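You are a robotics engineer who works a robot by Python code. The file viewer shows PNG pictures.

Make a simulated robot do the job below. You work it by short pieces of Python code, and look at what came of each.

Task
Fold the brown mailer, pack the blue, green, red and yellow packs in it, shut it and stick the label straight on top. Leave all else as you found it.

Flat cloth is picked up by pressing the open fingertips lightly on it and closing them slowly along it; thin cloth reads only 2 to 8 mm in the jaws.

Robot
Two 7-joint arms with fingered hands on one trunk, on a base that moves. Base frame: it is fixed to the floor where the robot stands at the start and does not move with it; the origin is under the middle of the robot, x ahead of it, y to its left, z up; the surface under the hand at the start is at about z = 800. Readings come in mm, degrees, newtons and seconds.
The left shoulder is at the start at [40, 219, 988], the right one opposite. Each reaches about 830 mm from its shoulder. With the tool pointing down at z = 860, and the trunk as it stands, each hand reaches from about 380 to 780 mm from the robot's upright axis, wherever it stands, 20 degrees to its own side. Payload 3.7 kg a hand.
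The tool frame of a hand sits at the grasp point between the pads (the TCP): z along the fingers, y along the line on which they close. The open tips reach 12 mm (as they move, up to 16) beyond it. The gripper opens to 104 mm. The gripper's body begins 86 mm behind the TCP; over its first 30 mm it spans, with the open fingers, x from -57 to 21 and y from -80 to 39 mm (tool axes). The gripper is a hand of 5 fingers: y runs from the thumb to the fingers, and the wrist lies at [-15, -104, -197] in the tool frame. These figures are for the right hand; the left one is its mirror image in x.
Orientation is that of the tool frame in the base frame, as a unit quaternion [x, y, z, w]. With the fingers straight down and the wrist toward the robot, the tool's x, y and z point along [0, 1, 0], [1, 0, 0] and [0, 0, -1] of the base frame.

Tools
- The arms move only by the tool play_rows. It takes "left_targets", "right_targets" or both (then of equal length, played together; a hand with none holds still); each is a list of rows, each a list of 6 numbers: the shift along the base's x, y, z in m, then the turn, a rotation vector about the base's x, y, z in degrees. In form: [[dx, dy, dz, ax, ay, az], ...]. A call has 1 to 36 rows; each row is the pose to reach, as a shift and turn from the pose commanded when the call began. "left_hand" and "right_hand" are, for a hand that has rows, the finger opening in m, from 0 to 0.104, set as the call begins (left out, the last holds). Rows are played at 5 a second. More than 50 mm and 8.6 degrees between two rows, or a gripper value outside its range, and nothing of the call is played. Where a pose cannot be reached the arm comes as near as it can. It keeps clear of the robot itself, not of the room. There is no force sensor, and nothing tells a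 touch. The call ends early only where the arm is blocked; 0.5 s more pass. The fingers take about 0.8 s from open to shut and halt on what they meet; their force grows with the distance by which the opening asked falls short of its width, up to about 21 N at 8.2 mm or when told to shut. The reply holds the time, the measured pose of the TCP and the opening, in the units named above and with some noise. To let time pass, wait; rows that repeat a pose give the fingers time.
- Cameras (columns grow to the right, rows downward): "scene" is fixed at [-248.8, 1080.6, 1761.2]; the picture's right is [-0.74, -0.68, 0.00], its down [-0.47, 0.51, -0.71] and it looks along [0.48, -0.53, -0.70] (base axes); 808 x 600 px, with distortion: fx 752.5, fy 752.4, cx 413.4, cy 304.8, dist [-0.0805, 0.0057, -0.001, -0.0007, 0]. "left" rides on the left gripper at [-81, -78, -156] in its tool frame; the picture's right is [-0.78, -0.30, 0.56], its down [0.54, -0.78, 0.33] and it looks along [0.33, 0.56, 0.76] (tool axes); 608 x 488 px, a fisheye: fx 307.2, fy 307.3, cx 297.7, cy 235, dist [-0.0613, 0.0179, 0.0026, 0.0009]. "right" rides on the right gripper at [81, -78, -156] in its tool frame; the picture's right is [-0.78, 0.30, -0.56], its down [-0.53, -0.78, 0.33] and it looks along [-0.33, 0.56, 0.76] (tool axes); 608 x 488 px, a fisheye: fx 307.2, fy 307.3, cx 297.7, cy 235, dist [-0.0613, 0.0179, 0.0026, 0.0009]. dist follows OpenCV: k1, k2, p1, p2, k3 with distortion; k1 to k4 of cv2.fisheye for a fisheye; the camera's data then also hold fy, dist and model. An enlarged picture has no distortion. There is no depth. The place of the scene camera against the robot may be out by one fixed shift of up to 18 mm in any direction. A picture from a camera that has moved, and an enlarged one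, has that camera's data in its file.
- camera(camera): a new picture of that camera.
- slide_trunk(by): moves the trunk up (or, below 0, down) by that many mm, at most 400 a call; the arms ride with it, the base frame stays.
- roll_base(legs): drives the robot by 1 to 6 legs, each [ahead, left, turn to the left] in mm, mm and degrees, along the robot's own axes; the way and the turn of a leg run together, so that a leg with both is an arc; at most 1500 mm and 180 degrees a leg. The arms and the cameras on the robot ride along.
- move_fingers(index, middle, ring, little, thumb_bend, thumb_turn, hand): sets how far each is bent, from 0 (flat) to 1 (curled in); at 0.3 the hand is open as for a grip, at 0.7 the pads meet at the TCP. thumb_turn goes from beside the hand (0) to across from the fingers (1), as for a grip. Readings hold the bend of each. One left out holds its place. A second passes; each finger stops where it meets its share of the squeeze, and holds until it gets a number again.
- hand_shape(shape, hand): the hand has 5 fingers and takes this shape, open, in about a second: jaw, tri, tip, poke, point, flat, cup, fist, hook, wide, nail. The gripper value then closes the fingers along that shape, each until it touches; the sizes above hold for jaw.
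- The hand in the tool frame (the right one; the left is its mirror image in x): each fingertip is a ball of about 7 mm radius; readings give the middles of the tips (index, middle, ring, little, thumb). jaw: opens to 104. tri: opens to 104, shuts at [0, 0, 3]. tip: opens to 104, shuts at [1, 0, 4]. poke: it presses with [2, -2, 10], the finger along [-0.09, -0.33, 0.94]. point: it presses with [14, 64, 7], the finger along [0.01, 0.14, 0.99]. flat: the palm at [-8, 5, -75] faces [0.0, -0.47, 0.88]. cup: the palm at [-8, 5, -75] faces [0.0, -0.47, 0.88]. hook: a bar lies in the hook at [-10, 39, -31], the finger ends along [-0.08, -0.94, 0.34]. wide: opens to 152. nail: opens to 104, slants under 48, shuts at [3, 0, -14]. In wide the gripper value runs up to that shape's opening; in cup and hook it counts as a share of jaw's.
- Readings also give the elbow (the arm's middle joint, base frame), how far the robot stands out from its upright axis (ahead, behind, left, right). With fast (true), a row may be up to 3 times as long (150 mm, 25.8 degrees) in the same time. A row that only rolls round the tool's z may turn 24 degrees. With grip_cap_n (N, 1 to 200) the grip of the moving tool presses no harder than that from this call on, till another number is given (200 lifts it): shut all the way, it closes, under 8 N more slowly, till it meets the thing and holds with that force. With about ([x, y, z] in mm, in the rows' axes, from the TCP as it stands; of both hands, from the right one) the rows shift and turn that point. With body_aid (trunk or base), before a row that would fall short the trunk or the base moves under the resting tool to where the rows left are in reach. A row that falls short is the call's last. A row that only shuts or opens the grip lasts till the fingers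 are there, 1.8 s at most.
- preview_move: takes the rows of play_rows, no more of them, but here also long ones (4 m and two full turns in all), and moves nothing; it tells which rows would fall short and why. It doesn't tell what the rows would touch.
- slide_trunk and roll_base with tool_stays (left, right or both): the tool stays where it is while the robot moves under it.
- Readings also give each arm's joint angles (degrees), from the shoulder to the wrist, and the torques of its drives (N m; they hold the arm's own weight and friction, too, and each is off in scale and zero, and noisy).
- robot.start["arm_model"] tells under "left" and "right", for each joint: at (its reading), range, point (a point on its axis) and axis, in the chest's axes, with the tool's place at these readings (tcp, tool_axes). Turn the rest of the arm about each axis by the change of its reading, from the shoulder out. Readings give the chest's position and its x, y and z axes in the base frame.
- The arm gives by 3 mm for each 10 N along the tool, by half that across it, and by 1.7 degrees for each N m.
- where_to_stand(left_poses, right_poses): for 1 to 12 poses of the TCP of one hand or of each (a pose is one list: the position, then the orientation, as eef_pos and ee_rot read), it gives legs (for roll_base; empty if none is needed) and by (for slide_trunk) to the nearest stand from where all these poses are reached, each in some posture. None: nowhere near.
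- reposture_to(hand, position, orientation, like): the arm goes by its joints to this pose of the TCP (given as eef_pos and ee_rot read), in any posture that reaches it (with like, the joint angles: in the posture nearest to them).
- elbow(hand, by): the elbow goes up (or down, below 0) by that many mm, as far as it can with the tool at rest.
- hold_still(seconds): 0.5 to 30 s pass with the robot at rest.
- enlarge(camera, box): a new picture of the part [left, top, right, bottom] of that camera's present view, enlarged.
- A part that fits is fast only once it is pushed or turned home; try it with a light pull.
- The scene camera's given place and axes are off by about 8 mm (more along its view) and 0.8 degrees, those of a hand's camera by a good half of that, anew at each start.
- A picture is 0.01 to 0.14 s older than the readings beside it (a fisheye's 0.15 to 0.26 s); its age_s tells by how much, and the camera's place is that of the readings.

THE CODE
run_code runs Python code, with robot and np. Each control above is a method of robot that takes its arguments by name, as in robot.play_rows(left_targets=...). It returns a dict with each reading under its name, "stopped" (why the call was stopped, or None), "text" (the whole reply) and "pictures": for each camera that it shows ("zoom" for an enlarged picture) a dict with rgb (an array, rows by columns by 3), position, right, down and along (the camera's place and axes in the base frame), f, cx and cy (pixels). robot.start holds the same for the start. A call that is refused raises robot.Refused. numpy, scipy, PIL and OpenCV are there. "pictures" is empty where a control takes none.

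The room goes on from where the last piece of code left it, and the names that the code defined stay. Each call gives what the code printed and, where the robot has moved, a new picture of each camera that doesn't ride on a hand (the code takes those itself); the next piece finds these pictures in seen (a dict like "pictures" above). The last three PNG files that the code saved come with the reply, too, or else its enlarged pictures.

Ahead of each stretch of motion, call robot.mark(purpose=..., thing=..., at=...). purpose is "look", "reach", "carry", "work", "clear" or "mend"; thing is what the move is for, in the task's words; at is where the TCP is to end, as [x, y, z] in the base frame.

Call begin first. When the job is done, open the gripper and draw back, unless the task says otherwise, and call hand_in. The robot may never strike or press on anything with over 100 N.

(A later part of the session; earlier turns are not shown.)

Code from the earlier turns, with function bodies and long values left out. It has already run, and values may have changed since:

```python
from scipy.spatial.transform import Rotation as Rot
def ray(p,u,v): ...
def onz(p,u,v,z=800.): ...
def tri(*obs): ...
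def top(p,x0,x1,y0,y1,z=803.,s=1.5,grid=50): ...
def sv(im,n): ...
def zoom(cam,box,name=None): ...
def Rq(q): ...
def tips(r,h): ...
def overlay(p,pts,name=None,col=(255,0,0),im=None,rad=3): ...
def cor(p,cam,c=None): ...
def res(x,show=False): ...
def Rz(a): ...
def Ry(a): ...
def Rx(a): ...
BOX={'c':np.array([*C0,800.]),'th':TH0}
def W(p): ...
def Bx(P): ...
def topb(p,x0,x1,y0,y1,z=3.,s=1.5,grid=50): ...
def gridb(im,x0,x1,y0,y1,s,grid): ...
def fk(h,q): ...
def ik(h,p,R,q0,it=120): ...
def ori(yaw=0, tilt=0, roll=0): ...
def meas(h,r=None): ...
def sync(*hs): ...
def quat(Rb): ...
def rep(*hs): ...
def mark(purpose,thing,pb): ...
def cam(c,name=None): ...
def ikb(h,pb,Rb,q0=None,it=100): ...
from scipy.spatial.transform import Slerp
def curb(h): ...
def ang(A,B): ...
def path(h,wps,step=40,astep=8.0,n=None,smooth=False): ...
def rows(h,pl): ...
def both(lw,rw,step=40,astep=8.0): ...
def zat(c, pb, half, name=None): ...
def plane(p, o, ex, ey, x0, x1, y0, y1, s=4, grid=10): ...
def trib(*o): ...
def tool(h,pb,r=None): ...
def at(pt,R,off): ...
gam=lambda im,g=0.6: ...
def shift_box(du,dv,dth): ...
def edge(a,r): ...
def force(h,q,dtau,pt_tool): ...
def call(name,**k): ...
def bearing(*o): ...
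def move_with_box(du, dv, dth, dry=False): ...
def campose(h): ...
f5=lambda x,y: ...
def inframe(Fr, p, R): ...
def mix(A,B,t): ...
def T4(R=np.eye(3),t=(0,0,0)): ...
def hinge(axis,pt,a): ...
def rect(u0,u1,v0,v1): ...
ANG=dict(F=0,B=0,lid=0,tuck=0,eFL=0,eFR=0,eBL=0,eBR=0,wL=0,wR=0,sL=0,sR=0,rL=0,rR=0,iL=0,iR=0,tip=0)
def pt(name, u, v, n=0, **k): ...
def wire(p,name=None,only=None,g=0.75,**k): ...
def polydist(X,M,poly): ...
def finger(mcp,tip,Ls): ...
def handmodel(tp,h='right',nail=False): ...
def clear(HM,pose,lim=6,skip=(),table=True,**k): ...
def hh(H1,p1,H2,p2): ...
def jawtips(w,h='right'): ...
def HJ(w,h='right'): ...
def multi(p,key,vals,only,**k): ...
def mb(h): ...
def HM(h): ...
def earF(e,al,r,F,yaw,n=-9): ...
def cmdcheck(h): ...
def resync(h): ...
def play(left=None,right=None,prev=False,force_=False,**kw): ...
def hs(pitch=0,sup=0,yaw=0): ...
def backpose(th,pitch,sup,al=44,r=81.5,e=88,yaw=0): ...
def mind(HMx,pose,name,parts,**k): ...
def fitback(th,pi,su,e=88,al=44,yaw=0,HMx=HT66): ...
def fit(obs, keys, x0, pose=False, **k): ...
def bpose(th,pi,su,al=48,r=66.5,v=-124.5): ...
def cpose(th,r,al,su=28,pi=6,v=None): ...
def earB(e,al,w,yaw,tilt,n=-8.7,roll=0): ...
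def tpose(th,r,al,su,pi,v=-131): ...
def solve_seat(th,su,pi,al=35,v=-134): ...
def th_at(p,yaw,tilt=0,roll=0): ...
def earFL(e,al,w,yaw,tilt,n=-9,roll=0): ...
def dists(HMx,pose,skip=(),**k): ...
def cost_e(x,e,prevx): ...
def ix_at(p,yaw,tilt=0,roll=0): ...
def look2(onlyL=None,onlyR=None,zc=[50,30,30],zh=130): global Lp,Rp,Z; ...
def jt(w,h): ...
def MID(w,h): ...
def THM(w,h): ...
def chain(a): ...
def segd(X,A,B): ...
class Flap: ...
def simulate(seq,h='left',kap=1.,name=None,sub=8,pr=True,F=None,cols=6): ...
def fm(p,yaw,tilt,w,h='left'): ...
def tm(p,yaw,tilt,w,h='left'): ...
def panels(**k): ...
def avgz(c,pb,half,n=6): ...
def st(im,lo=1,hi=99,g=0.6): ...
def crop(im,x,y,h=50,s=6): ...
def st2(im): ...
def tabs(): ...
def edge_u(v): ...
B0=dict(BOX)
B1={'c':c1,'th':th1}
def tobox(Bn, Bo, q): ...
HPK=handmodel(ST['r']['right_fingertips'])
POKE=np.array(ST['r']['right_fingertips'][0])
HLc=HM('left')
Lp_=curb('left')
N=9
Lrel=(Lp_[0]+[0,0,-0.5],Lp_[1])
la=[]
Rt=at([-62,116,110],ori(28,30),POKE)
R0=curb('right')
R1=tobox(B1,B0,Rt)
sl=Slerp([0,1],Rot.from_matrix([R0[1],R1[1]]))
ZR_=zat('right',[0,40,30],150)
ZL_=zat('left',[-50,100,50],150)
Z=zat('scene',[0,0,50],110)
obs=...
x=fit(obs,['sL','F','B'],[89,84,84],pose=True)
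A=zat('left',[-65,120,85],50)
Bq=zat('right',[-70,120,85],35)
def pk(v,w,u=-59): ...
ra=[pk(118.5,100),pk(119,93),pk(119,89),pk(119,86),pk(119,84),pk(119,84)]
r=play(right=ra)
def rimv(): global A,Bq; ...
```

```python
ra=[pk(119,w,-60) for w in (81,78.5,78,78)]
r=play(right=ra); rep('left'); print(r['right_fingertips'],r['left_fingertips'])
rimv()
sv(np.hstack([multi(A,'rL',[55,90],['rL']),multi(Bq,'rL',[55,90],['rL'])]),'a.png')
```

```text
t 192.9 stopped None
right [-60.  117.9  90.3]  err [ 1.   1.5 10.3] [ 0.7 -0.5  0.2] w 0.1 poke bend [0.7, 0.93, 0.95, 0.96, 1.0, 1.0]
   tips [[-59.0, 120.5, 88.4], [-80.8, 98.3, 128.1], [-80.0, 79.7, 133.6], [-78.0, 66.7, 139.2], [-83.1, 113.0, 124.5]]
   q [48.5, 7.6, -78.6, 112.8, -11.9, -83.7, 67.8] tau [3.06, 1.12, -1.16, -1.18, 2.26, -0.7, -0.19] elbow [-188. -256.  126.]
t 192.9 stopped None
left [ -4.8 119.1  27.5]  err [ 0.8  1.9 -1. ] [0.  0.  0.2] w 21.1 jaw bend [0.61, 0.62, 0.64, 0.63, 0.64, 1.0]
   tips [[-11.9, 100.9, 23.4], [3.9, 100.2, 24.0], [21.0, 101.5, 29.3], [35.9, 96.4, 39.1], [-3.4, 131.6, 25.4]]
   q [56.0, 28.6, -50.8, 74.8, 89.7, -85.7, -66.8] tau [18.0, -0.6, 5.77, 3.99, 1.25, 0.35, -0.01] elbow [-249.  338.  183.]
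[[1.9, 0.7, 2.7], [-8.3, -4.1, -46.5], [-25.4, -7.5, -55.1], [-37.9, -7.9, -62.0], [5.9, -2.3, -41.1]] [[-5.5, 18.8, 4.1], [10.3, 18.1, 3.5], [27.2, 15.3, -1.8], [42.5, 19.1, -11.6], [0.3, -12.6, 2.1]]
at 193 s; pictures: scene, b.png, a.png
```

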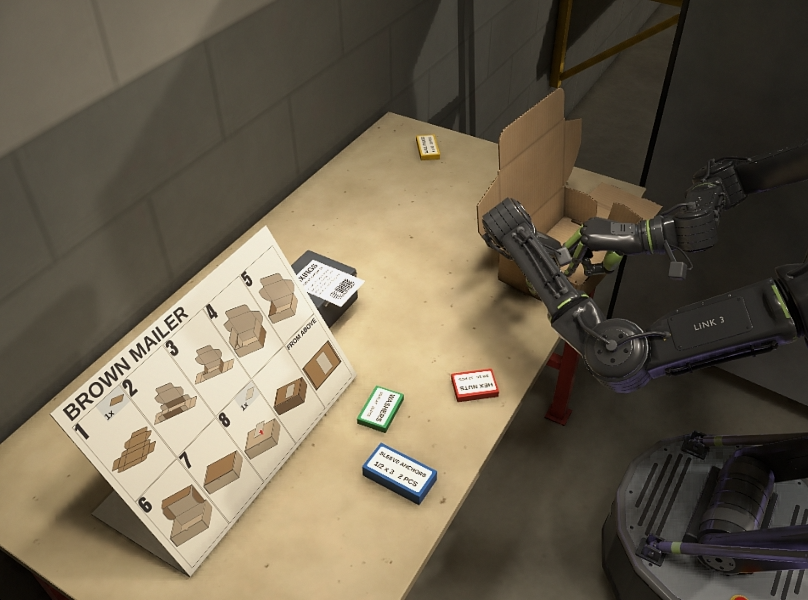

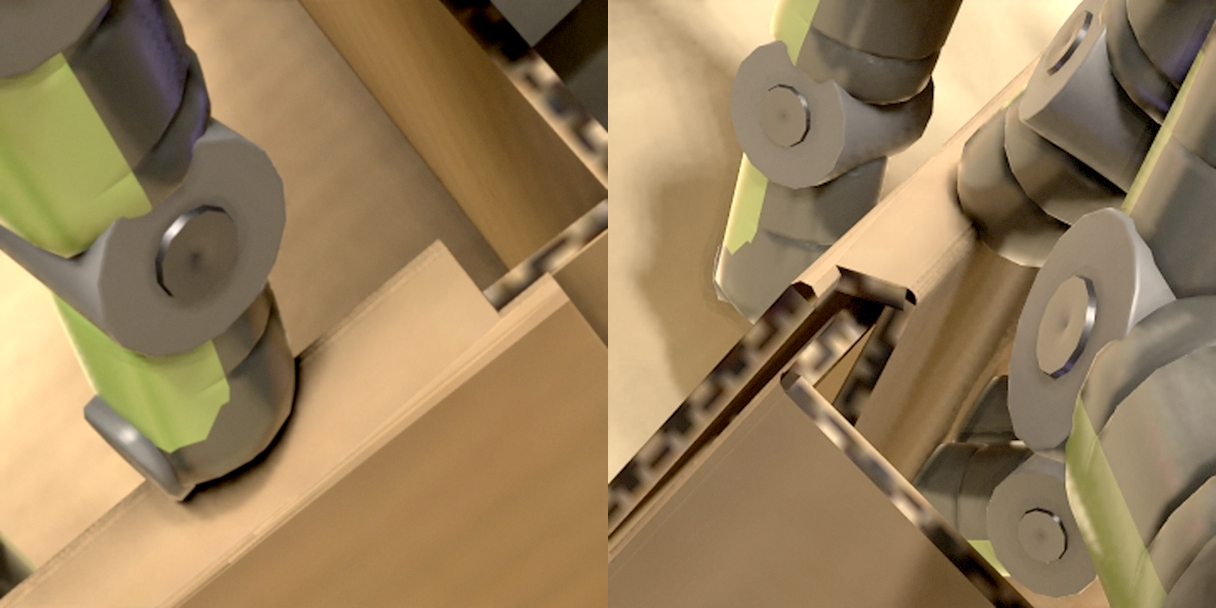

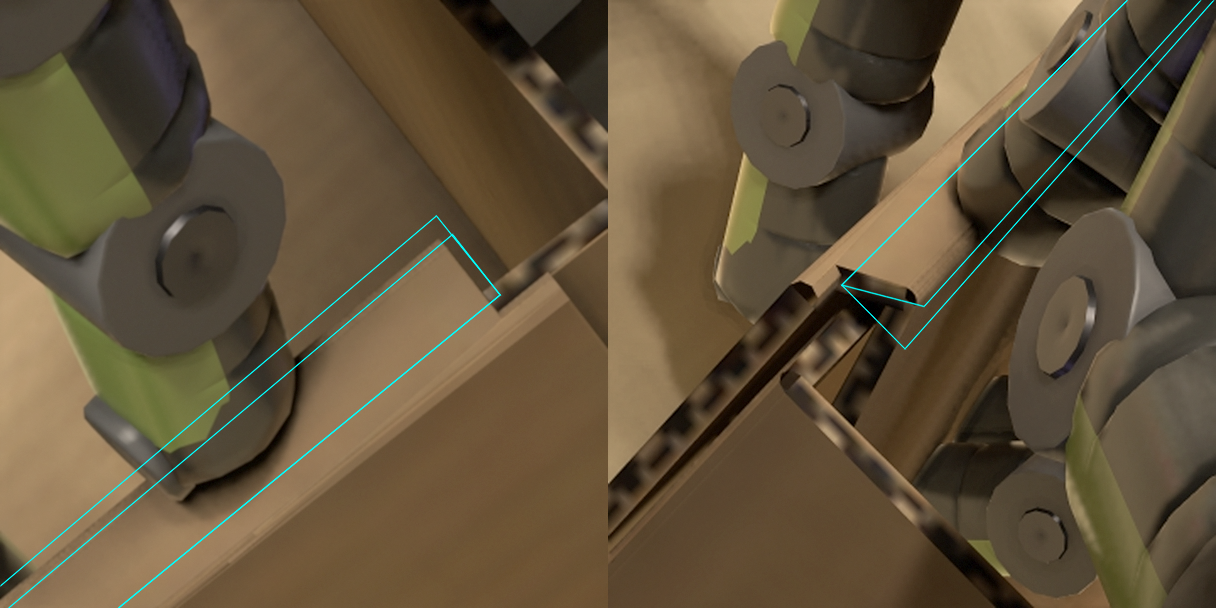

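```python
r=call('move_fingers',hand='left',index=0.575,middle=0.58,ring=0.59,little=0.5); rep(); print(r['right_fingertips'],r['left_fingertips'])
rimv()
Z=zat('scene',[0,0,50],110); wire(Z,'c.png',only=['floor','F','B','sL','sR','iR'],F=88,B=88)
```

```text
t 194.3 stopped None
left [ -4.5 119.7  28.1]  err [ 1.1  2.5 -0.4] [-0.1  0.  -0.1] w 23.6 fingers bend [0.59, 0.57, 0.62, 0.5, 0.64, 1.0]
   tips [[-12.7, 98.5, 23.7], [3.8, 94.1, 25.1], [20.6, 98.4, 30.1], [33.3, 81.4, 40.8], [-3.8, 134.9, 24.8]]
   q [56.1, 28.5, -50.8, 74.7, 89.8, -85.9, -66.9] tau [17.5, 0.84, 5.85, 3.38, 0.57, 0.47, 0.06] elbow [-249.  335.  185.]
right [-60.4 118.5  89.5]  err [0.5 2.1 9.5] [ 0.7 -0.5  0.2] w 0.1 poke bend [0.7, 0.93, 0.95, 0.96, 1.0, 1.0]
   tips [[-59.4, 121.1, 87.6], [-81.3, 98.9, 127.3], [-80.4, 80.3, 132.8], [-78.5, 67.3, 138.4], [-83.6, 113.6, 123.7]]
   q [48.5, 7.5, -78.6, 112.7, -11.9, -83.7, 67.8] tau [4.41, -0.16, -1.66, -1.14, 2.06, -0.63, -0.19] elbow [-186. -257.  127.]
[[1.9, 0.7, 2.7], [-8.3, -4.1, -46.5], [-25.4, -7.5, -55.1], [-37.9, -7.9, -62.0], [5.9, -2.3, -41.1]] [[-6.2, 21.9, 4.4], [10.6, 24.7, 3.0], [27.0, 18.9, -2.0], [41.2, 34.7, -12.6], [-0.7, -15.2, 3.3]]
at 194 s; pictures: scene, b.png, c.png
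```

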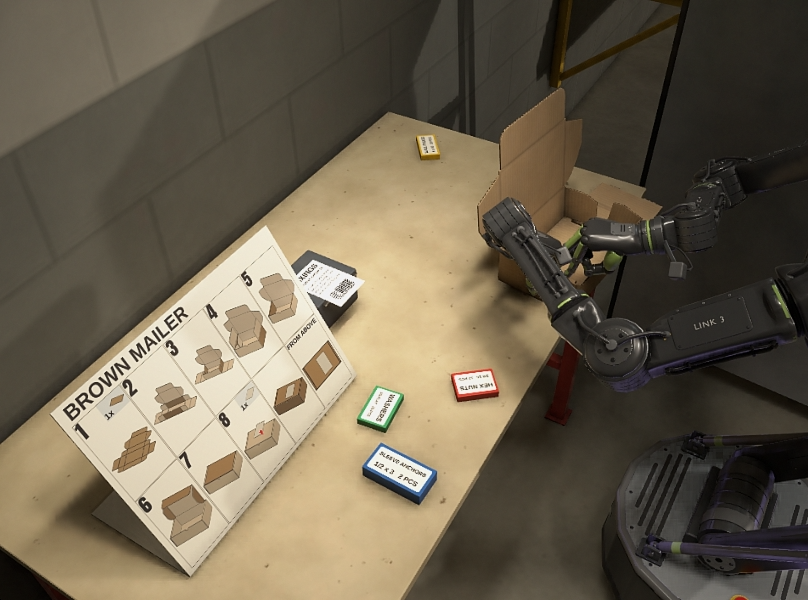

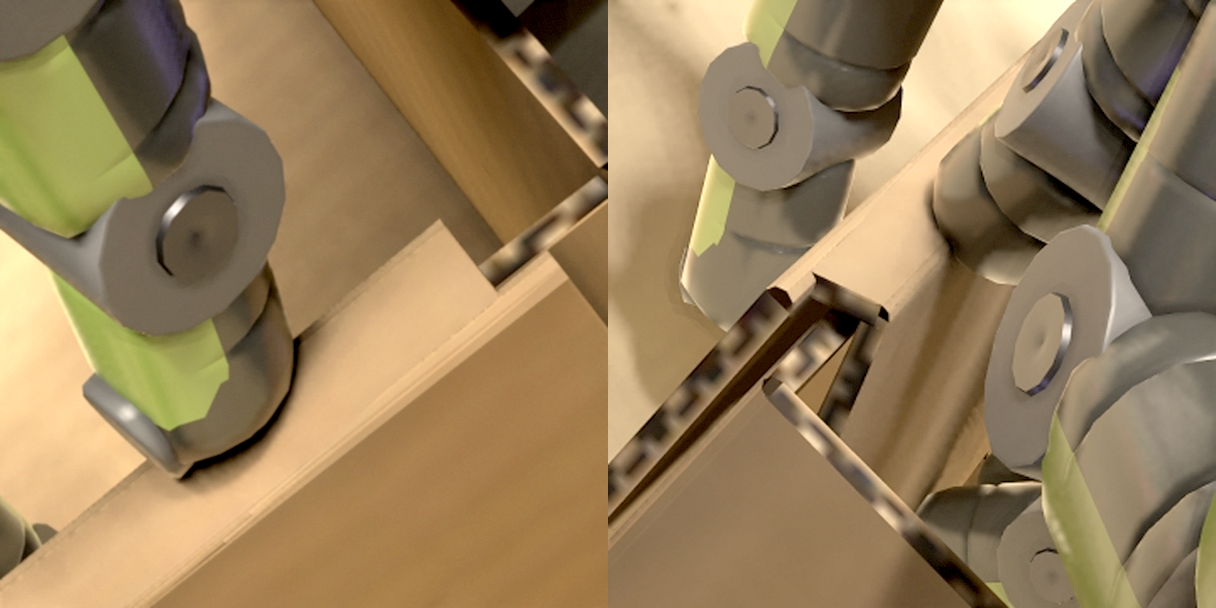

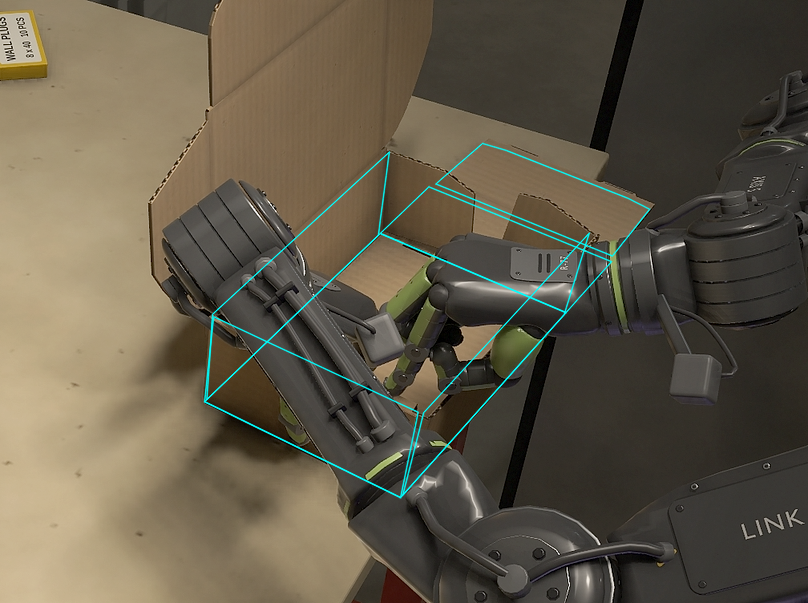

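```python
Z=zat('scene',[75,-122,45],35); Z2=zat('scene',[-80,-122,45],35)
a=multi(Z,'B',[84,88],['B','floor']); b=multi(Z2,'F',[84,88],['F','floor'])
sv(np.hstack([a,b]),'a.png')
ZL_=zat('left',[-80,122,45],110); ZR_=zat('right',[-80,122,45],110)
sv(np.hstack([multi(ZL_,'F',[84,88],['F','sL']),multi(ZR_,'F',[84,88],['F','sL'])]),'b.png')
```

```text
at 194 s; pictures: a.png, b.png
```

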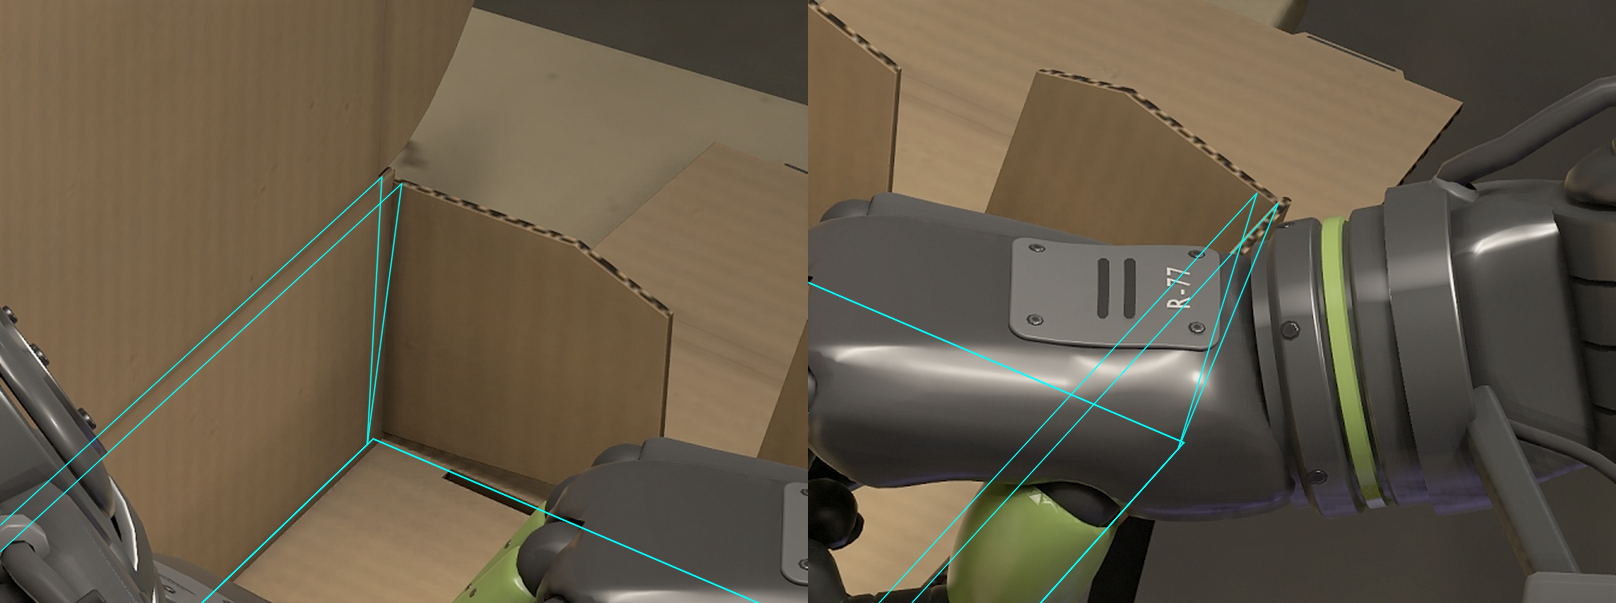

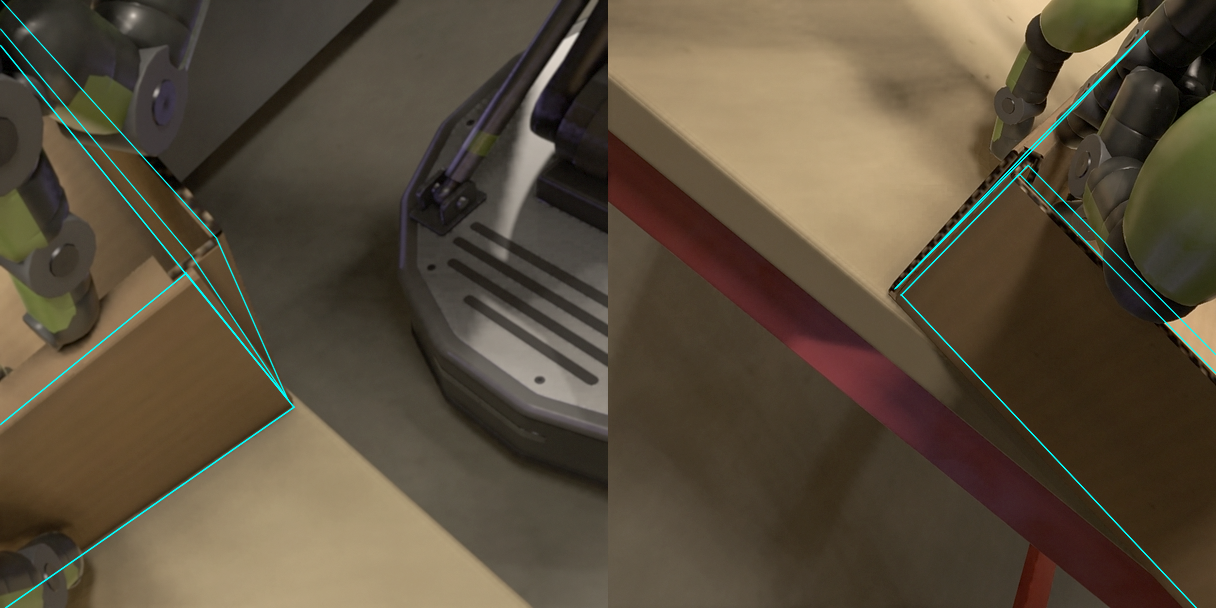

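```python
ANG.update(F=84,B=84,eBR=78,eFR=82,rL=70,iL=98,lid=-2)
tn=np.array([[0.2,44.3,0.2],[-9.8,-4,-48.1],[-24.8,-8.1,-53.8],[-36.3,-7.8,-61.2],[0.6,-45.8,-0.3]]); HN76=handmodel(tn)
CC76=np.array([3.4,51.5,-23.])
qw=at([42,-160,122],hs(12,4),CC76)
sl=Slerp([0,1],Rot.from_matrix([curb('right')[1],qw[1]]))
ra=path('right',[pk(117,112,-62),((-55,40,140),sl(0.25).as_matrix()),((-25,-70,140),sl(0.7).as_matrix()),qw],smooth=True)
HLn=HM('left')
for q in ra: print(q[0].round(),clear(HPK,q,lim=12),hh(HPK,q,HLn,mb('left')))
print(clear(HN76,qw,lim=20),clear(HJ(104),qw,lim=20))
for c,p in (([48,-142,104],7),([50,-134,92],4),([50,-134,86],4)):
    q=at(c,hs(p,1.5),CC76); print(q[0].round(),clear(HN76,q,lim=8),ikb('right',q[0],q[1],[37,45,-52,83,142,-38,3])[:4])
play(right=ra,prev=True)
```

```text
[-63. 114. 114.] [] idx3-palm 27
[-62.  99. 128.] [] idx3-palm 26
[-59.  69. 137.] [] idx3-palm 33
[-55.  40. 140.] [] idx3-palm 50
[-51.  18. 140.] [] idx3-idx1 64
[-45.  -3. 140.] [] idx3-idx1 80
[-39. -23. 140.] [] idx3-idx1 96
[-33. -43. 140.] [] idx3-idx1 114
[-27. -62. 140.] [] idx3-idx1 132
[-22. -82. 139.] [] idx3-mid1 150
[ -18. -101.  134.] [] idx3-mid1 167
[ -14. -120.  126.] [] idx3-mid1 184
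[ -10. -138.  118.] [] idx3-mid1 201
[] ['eBR-mid3 16', 'eBR-ring3 6']
[  -4. -120.   99.] [] (array([  5.,  39., -17., 107.,  97., -27.,  29.]), np.float64(0.0), np.float64(0.0), 37)
[  -2. -111.   88.] ['eFR-th2 5', 'eFR-th3 5', 'eBR-idx2 3', 'eBR-idx3 5', 'eBR-mid1 3', 'eBR-mid2 4', 'eBR-ring1 5', 'eBR-ring2 4'] (array([  3.,  30., -12., 104.,  98., -32.,  23.]), np.float64(0.0), np.float64(0.0), 40)
[  -2. -111.   82.] ['eFR-th2 -0', 'eFR-th3 -1', 'eBR-idx2 -3', 'eBR-idx3 0', 'eBR-mid1 2', 'eBR-mid2 1', 'eBR-mid3 6', 'eBR-ring1 5', 'eBR-ring2 4'] (array([  3.,  29., -11., 103.,  98., -33.,  22.]), np.float64(0.0), np.float64(0.0), 41)
every row is in reach
right fingertips at the last pose, as now bent (base frame): [[284.0, -108.0, 918.0], [283.0, -159.0, 918.0], [280.0, -171.0, 904.0], [279.0, -180.0, 893.0], [284.0, -150.0, 931.0]]
at 194 s; pictures: scene
```

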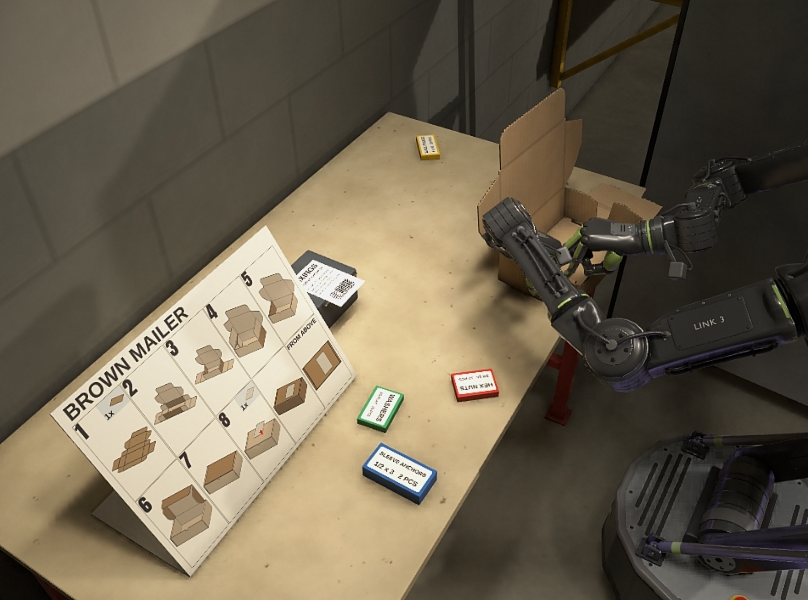

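```python
mark('mend','brown mailer: right ears',qw[0])
r=play(right=ra)
r=call('hand_shape',shape='nail',hand='right'); rep(); print(r['right_fingertips'])
ZR_=zat('right',[0,-60,30],200); ZL_=zat('left',[0,-122,50],110); Z=zat('scene',[0,-40,50],100)
sv(np.hstack([wire(ZL_,only=['floor','F','B','eBR','eFR']),wire(ZR_,only=['floor','F','B','eBR','eFR','sL'])]),'a.png'); wire(Z,'c.png',only=['floor','F','B','sL','eBR','eFR','iR'])
```

```text
t 198.2 stopped None
right [  -9.7 -137.5  116.1]  err [ 0.3  0.7 -1.4] [ 0.6 -0.   0.3] w 0.1 poke bend [0.71, 0.93, 0.95, 0.96, 1.0, 1.0]
   tips [[-9.3, -133.9, 118.1], [-13.4, -184.7, 117.5], [-17.8, -196.6, 102.7], [-18.9, -205.8, 91.9], [-10.8, -176.6, 130.2]]
   q [60.7, 69.4, -92.1, 112.6, 71.5, 11.3, 82.6] tau [9.45, 4.59, 4.9, 1.69, -0.02, 1.0, -0.09] elbow [-284. -539.  272.]
t 199.1 stopped None
left [ -4.6 116.3  27.7]  err [ 1.  -0.9 -0.8] [0.  0.  0.1] w 23.1 fingers bend [0.58, 0.57, 0.6, 0.5, 0.64, 1.0]
   tips [[-12.7, 95.0, 23.3], [4.0, 90.5, 25.2], [21.1, 92.5, 29.2], [33.3, 78.1, 40.3], [-2.7, 131.0, 25.1]]
   q [56.0, 28.6, -50.8, 75.1, 89.7, -85.7, -66.6] tau [17.09, 1.14, 5.63, 3.38, 0.69, 0.33, 0.05] elbow [-248.  340.  187.]
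right [  -9.5 -137.7  116.1]  err [ 0.4  0.5 -1.4] [ 0.4 -0.1  0.2] w 93.0 nail bend [0.33, 0.93, 0.95, 0.96, 0.36, 0.98]
   tips [[43.4, -133.2, 111.3], [-13.3, -185.0, 117.6], [-17.7, -196.8, 102.8], [-18.7, -206.2, 93.0], [-66.2, -136.2, 119.6]]
   q [60.7, 69.4, -92.1, 112.5, 71.5, 11.3, 82.6] tau [9.94, 3.88, 4.71, 1.38, -0.02, 1.13, -0.05] elbow [-284. -539.  272.]
[[-0.3, 53.1, 4.5], [-8.3, -4.1, -46.5], [-25.4, -7.5, -55.1], [-36.9, -7.9, -62.3], [-0.1, -56.8, 1.8]]
at 199 s; pictures: scene, a.png, c.png
```

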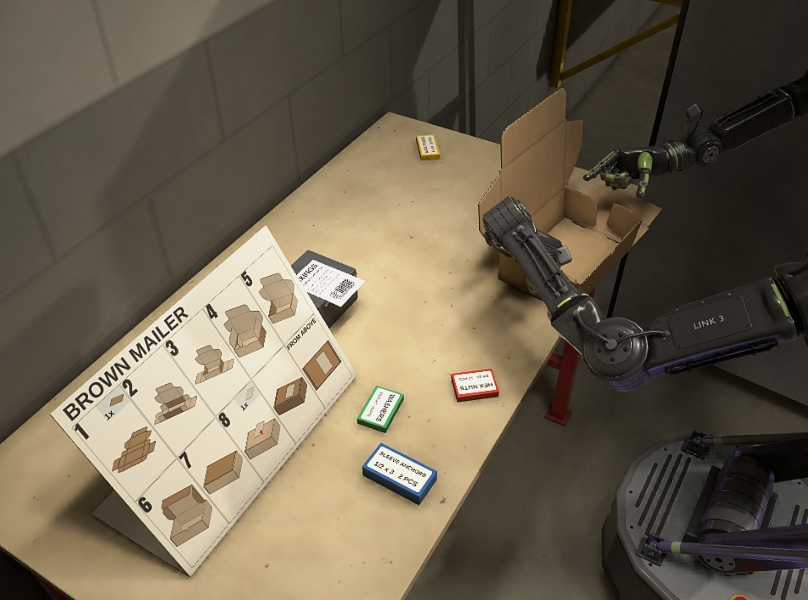

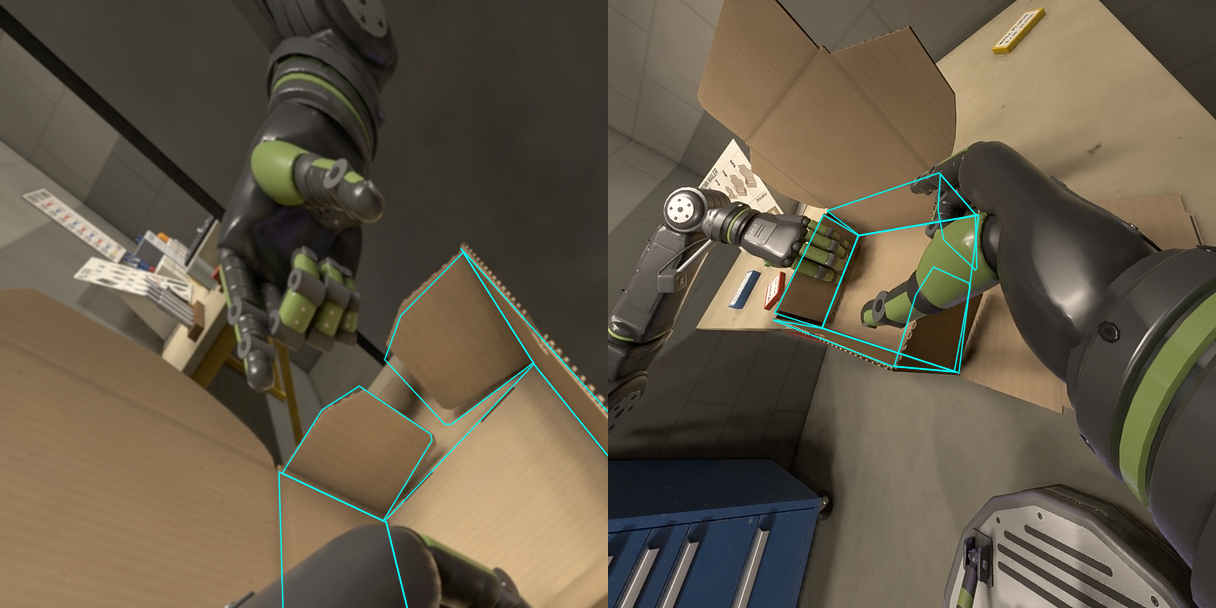

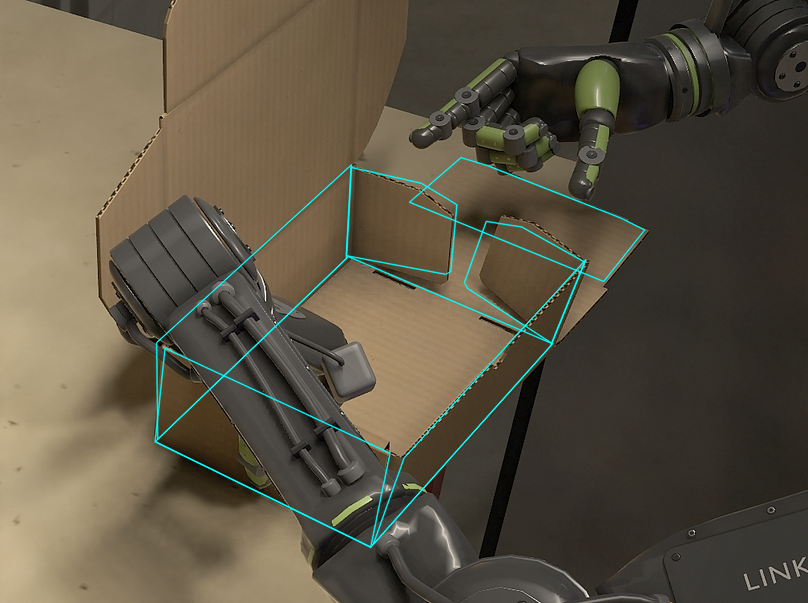

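```python
obs=[(Z,'eFR',-140,-197.5,501,216),(Z,'eFR',-85,-197.5,480,279),(Z,'F',-157,-122.5,585,260),(Z,'B',157,-122.5,352,165),(Z,'eBR',140,-197.5,453,207),(Z,'eBR',85,-197.5,449,277),(Z,'floor',78,-121,347,257),(Z,'iR',-74,-285.5,647,230),(Z,'sL',81,125.5,156,441),
(ZL_,'eFR',-140,-197.5,387,345),(ZL_,'eFR',-85,-197.5,441,405),(ZL_,'F',-157,-122.5,466,246),(ZL_,'B',157,-122.5,279,467),(ZL_,'eBR',140,-197.5,361,386),(ZL_,'eBR',85,-197.5,433,436),(ZL_,'floor',78,-121,387,521)]
x=fit(obs,['eFR','eBR','F','B'],[70,80,84,84],pose=True)
shift_box(*x[-3:]); ANG.update(eFR=x[0],eBR=x[1],F=x[2],B=x[3])
for c,p,y in (([48,-165,104],7,0),([50,-155,95],4,0),([50,-144,93],4,0),([50,-134,92],4,0),([50,-134,86],4,0),([50,-134,86],4,5)):
    q=at(c,hs(p,1.5,y),CC76); print(c,clear(HN76,q,lim=6))
```

```text
{'eFR': np.float64(71.0), 'eBR': np.float64(83.2), 'F': np.float64(84.0), 'B': np.float64(83.5), 'du': np.float64(-1.2), 'dv': np.float64(-0.1), 'dth': np.float64(-0.1)} [ 0.5 -1.3 -0.3 -2.9  1.4  0.1 -0.  -0.2  1.1  1.3  0.  -0.6  1.   2.6
 -0.6  0.3 -1.2 -0.2 -0.6 -0.1  3.   4.2 -2.7 -0.   0.2  2.8 -0.1  0.9
  0.5 -0.6  1.1 -0.6 -0.1 -0.  -0. ]
{'c': array([280.46974297,  27.1379885 , 800.        ]), 'th': np.float64(4.45978321930318)}
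[48, -165, 104] []
[50, -155, 95] ['eBR-idx3 4']
[50, -144, 93] ['eFR-th3 6', 'eBR-idx2 5', 'eBR-idx3 2']
[50, -134, 92] ['eFR-ring2 4', 'eFR-ring3 5', 'eFR-th2 4', 'eFR-th3 5', 'eBR-idx2 2', 'eBR-idx3 3']
[50, -134, 86] ['eFR-ring2 3', 'eFR-ring3 4', 'eFR-th2 -2', 'eFR-th3 -1', 'eBR-idx2 -3', 'eBR-idx3 -2']
[50, -134, 86] ['eFR-th2 1', 'eFR-th3 -1', 'eBR-idx2 -3', 'eBR-idx3 -2']
at 199 s; pictures: none, as the robot has not moved
```

```python
ra=[at(c,hs(p,1.5,y),CC76) for c,p,y in (([46,-152,112],9,2),([49,-140,102],6,3),([50,-131.5,96],4,4),([50,-131,90],4,4),([50,-131,85],4,4),([50,-131,82],4,4))]
mark('mend','brown mailer: right ears',ra[-1][0])
r=play(right=ra,rh=76); print(r['right_fingertips'])
def bview():
    global ZL_,Z
    ZL_=zat('left',[0,-122,60],75); Z=zat('scene',[0,-122,50],50)
    sv(np.hstack([gam(ZL_['rgb'],.65)[:603],gam(Z['rgb'],.7)]),'a.png')
    sv(multi(multi_(Z,'F',[84,90],['F']),'B',[84,90],['B']),'c.png')
def multi_(p,key,vals,only):
    q=dict(p); q['rgb']=multi(p,key,vals,only); return q
bview()
```

```text
t 201.2 stopped None
right [  -3.2 -109.8   80.8]  err [-0.1  2.1  2.4] [ 0.3 -0.4  0.5] w 83.8 nail bend [0.38, 0.93, 0.95, 0.96, 0.42, 0.98]
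   tips [[40.8, -100.6, 81.1], [-3.3, -157.7, 74.2], [-6.6, -166.9, 59.2], [-6.8, -175.2, 49.3], [-44.2, -109.0, 84.5]]
   q [58.8, 59.5, -98.6, 100.4, 60.7, 27.3, 92.1] tau [7.81, 4.12, 2.52, 0.79, 0.04, -0.21, -0.19] elbow [-250. -510.  240.]
[[1.5, 44.6, 5.6], [-9.8, -3.7, -47.2], [-25.4, -7.5, -55.1], [-35.9, -8.1, -62.7], [3.2, -40.9, 3.8]]
at 201 s; pictures: scene, a.png, c.png
```

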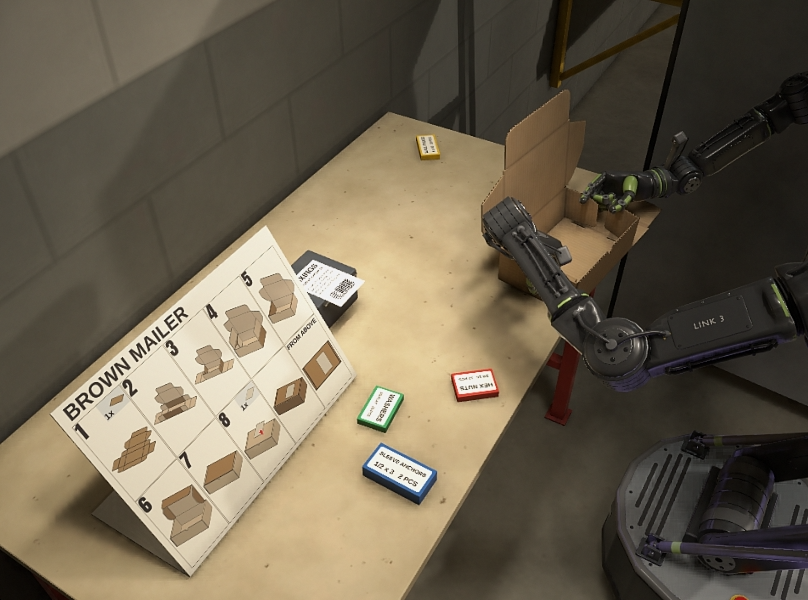

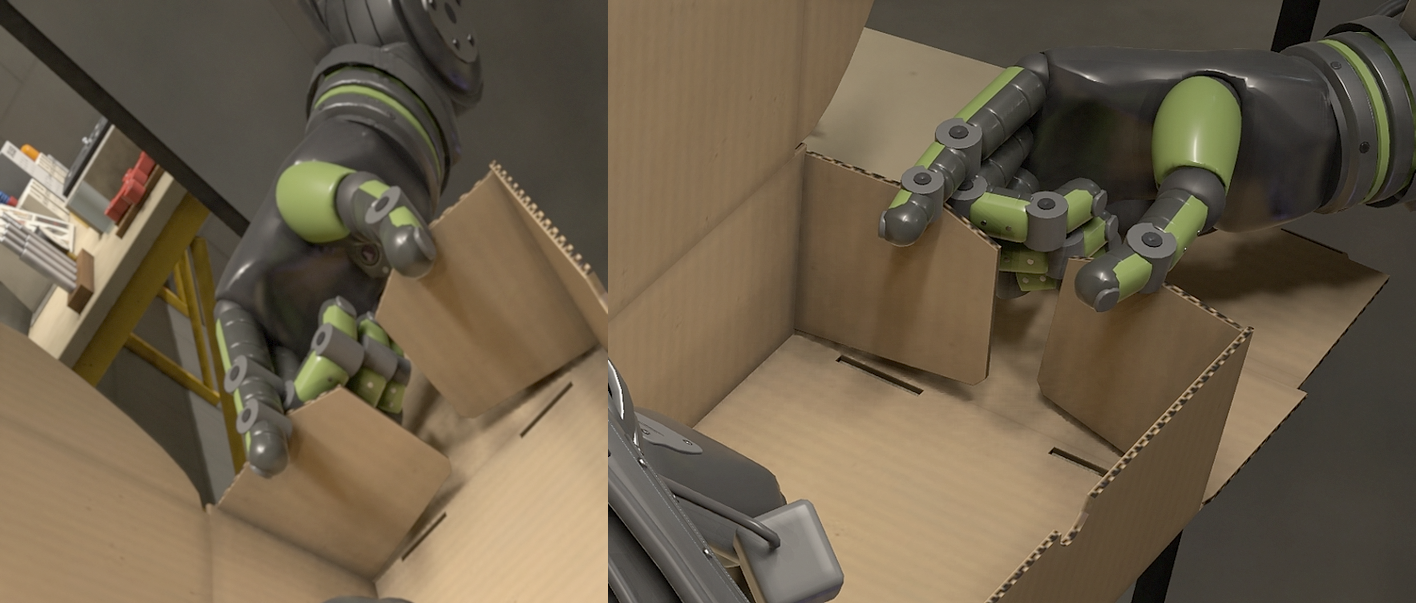

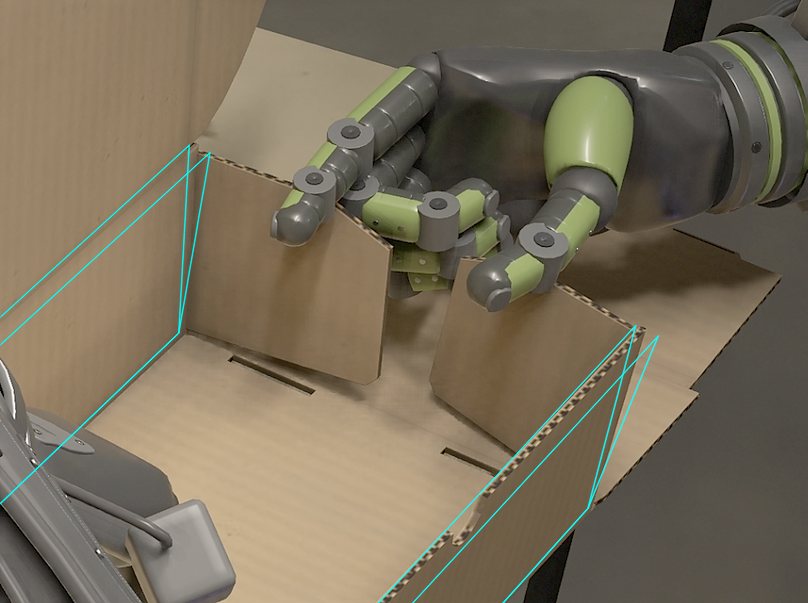

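```python
ra=[at(c,hs(4,2.5,4),CC76) for c in ([49.5,-132,79],[49,-132,76.5],[49,-132,76.5])]
r=play(right=ra,rh=71); print(r['right_fingertips']); rep('left')
bview()
ZR_=zat('right',[0,120,45],70); sv(st(ZR_['rgb'],g=.6),'b.png')
```

```text
t 202.6 stopped None
right [  -4.5 -111.9   79.2]  err [-0.4  1.   5.4] [ 0.2 -0.9  0.5] w 71.9 nail bend [0.54, 1.0, 1.0, 1.0, 0.55, 0.98]
   tips [[20.6, -104.1, 81.2], [-2.7, -172.4, 74.5], [-4.1, -178.0, 59.9], [-3.9, -185.2, 47.6], [-27.4, -111.9, 84.8]]
   q [58.9, 59.6, -98.9, 100.5, 60.6, 27.0, 92.8] tau [5.95, 4.16, 0.01, -1.38, -0.29, -1.64, -0.28] elbow [-250. -510.  240.]
[[3.1, 25.6, 5.6], [-8.8, -2.8, -60.0], [-23.8, -4.2, -64.5], [-36.6, -4.3, -70.8], [5.1, -23.0, 1.5]]
t 202.6 stopped None
left [ -4.1 116.6  27.9]  err [ 0.5 -0.7 -0.6] [0.  0.  0.1] w 29.5 fingers bend [0.54, 0.57, 0.6, 0.5, 0.64, 1.0]
   tips [[-14.6, 90.2, 24.4], [4.6, 90.9, 25.4], [21.6, 92.9, 29.4], [33.9, 78.5, 40.5], [-2.2, 131.3, 25.3]]
   q [56.0, 28.5, -50.8, 74.9, 89.7, -85.8, -66.8] tau [17.76, 0.55, 5.53, 3.18, 0.81, 0.19, 0.05] elbow [-249.  334.  187.]
at 203 s; pictures: scene, a.png, c.png, b.png
```

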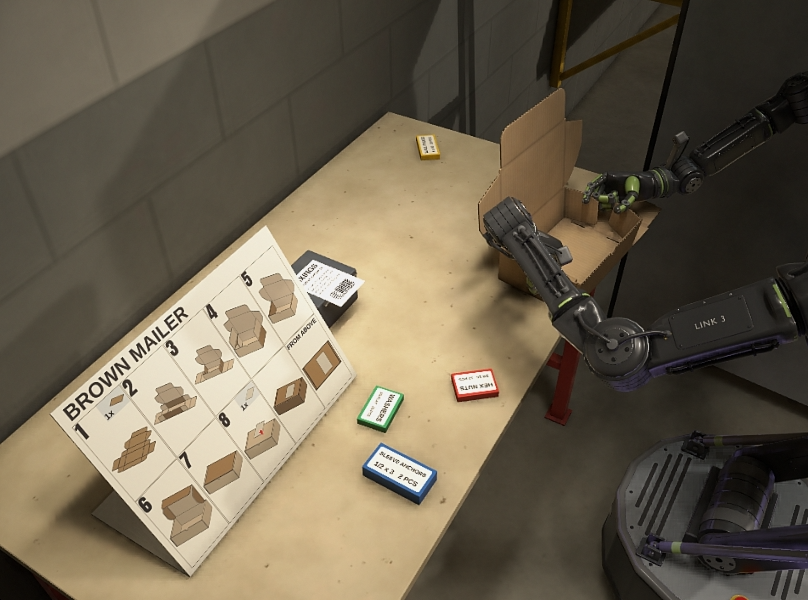

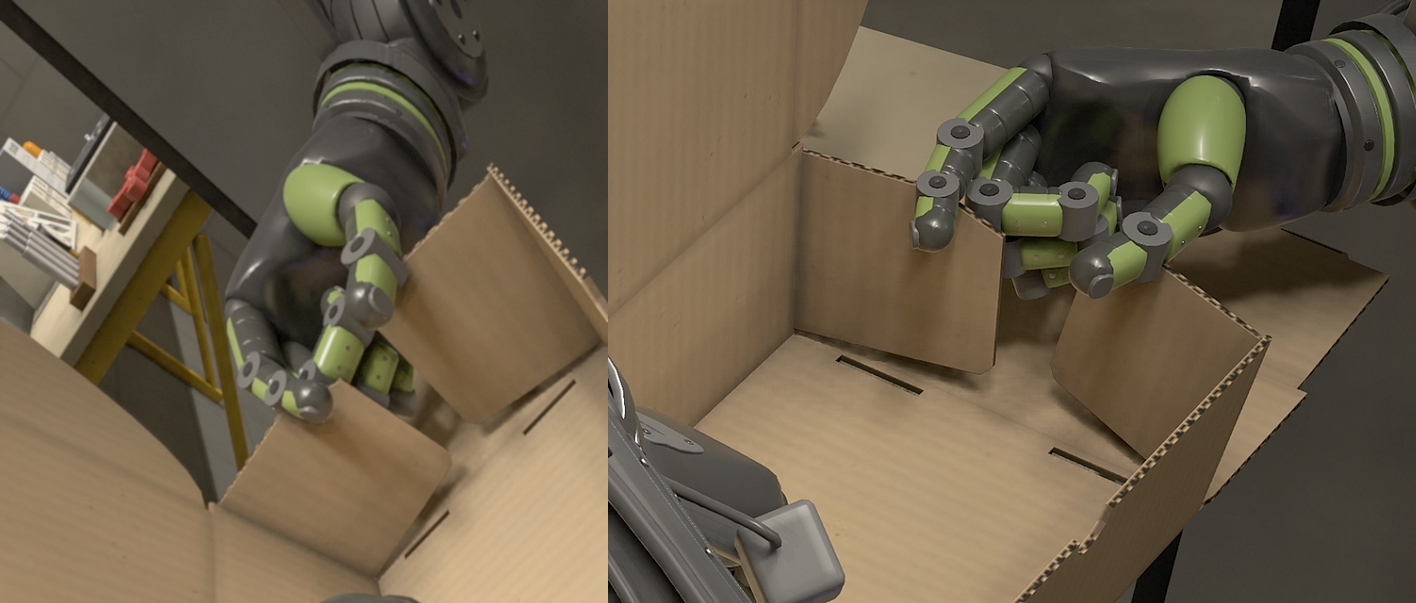

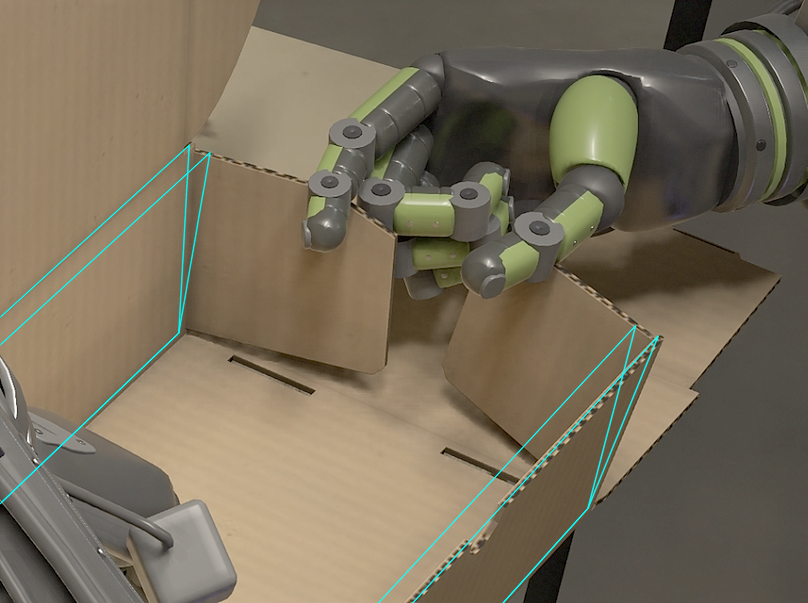

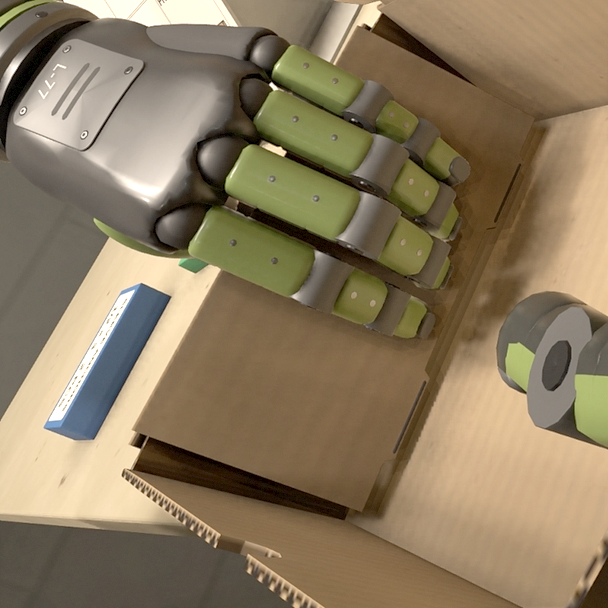

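```python
ra=[at(c,hs(4,2,4),CC76) for c in ([49.5,-132,86],[50,-132,98])]
r=play(right=ra)
r=call('move_fingers',hand='right',index=0.385,thumb_bend=0.38,thumb_turn=0.97); rep('right'); print(r['right_fingertips'])
bview()
```

```text
t 204.0 stopped None
right [  -4.6 -112.2   93.6]  err [-1.5  0.7 -1.2] [-0.1 -0.3  0.3] w 71.2 nail bend [0.45, 0.95, 0.98, 0.99, 0.47, 1.0]
   tips [[34.6, -104.5, 91.7], [-3.8, -163.5, 88.5], [-7.8, -174.2, 73.3], [-7.6, -181.7, 61.4], [-44.2, -112.2, 94.9]]
   q [59.8, 61.1, -97.7, 102.9, 61.3, 24.7, 92.6] tau [11.0, 3.56, 4.61, 1.67, -0.1, 1.12, 0.09] elbow [-252. -511.  247.]
t 205.8 stopped None
right [  -3.7 -112.7   93.8]  err [-0.6  0.3 -1. ] [-0.2 -0.3  0.4] w 84.2 fingers bend [0.38, 0.93, 0.95, 0.97, 0.38, 0.96]
   tips [[44.9, -104.7, 98.0], [-4.3, -160.6, 88.2], [-7.6, -171.2, 72.6], [-7.5, -178.0, 63.0], [-54.4, -113.7, 99.3]]
   q [60.0, 61.2, -97.9, 102.9, 61.1, 24.9, 93.0] tau [10.87, 3.09, 4.17, 1.55, -0.06, 1.06, 0.01] elbow [-255. -515.  246.]
[[6.0, 49.0, 3.8], [-9.2, -4.1, -47.2], [-25.7, -7.7, -56.3], [-35.8, -7.9, -62.3], [4.2, -50.7, 2.6]]
at 206 s; pictures: scene, a.png, c.png
```

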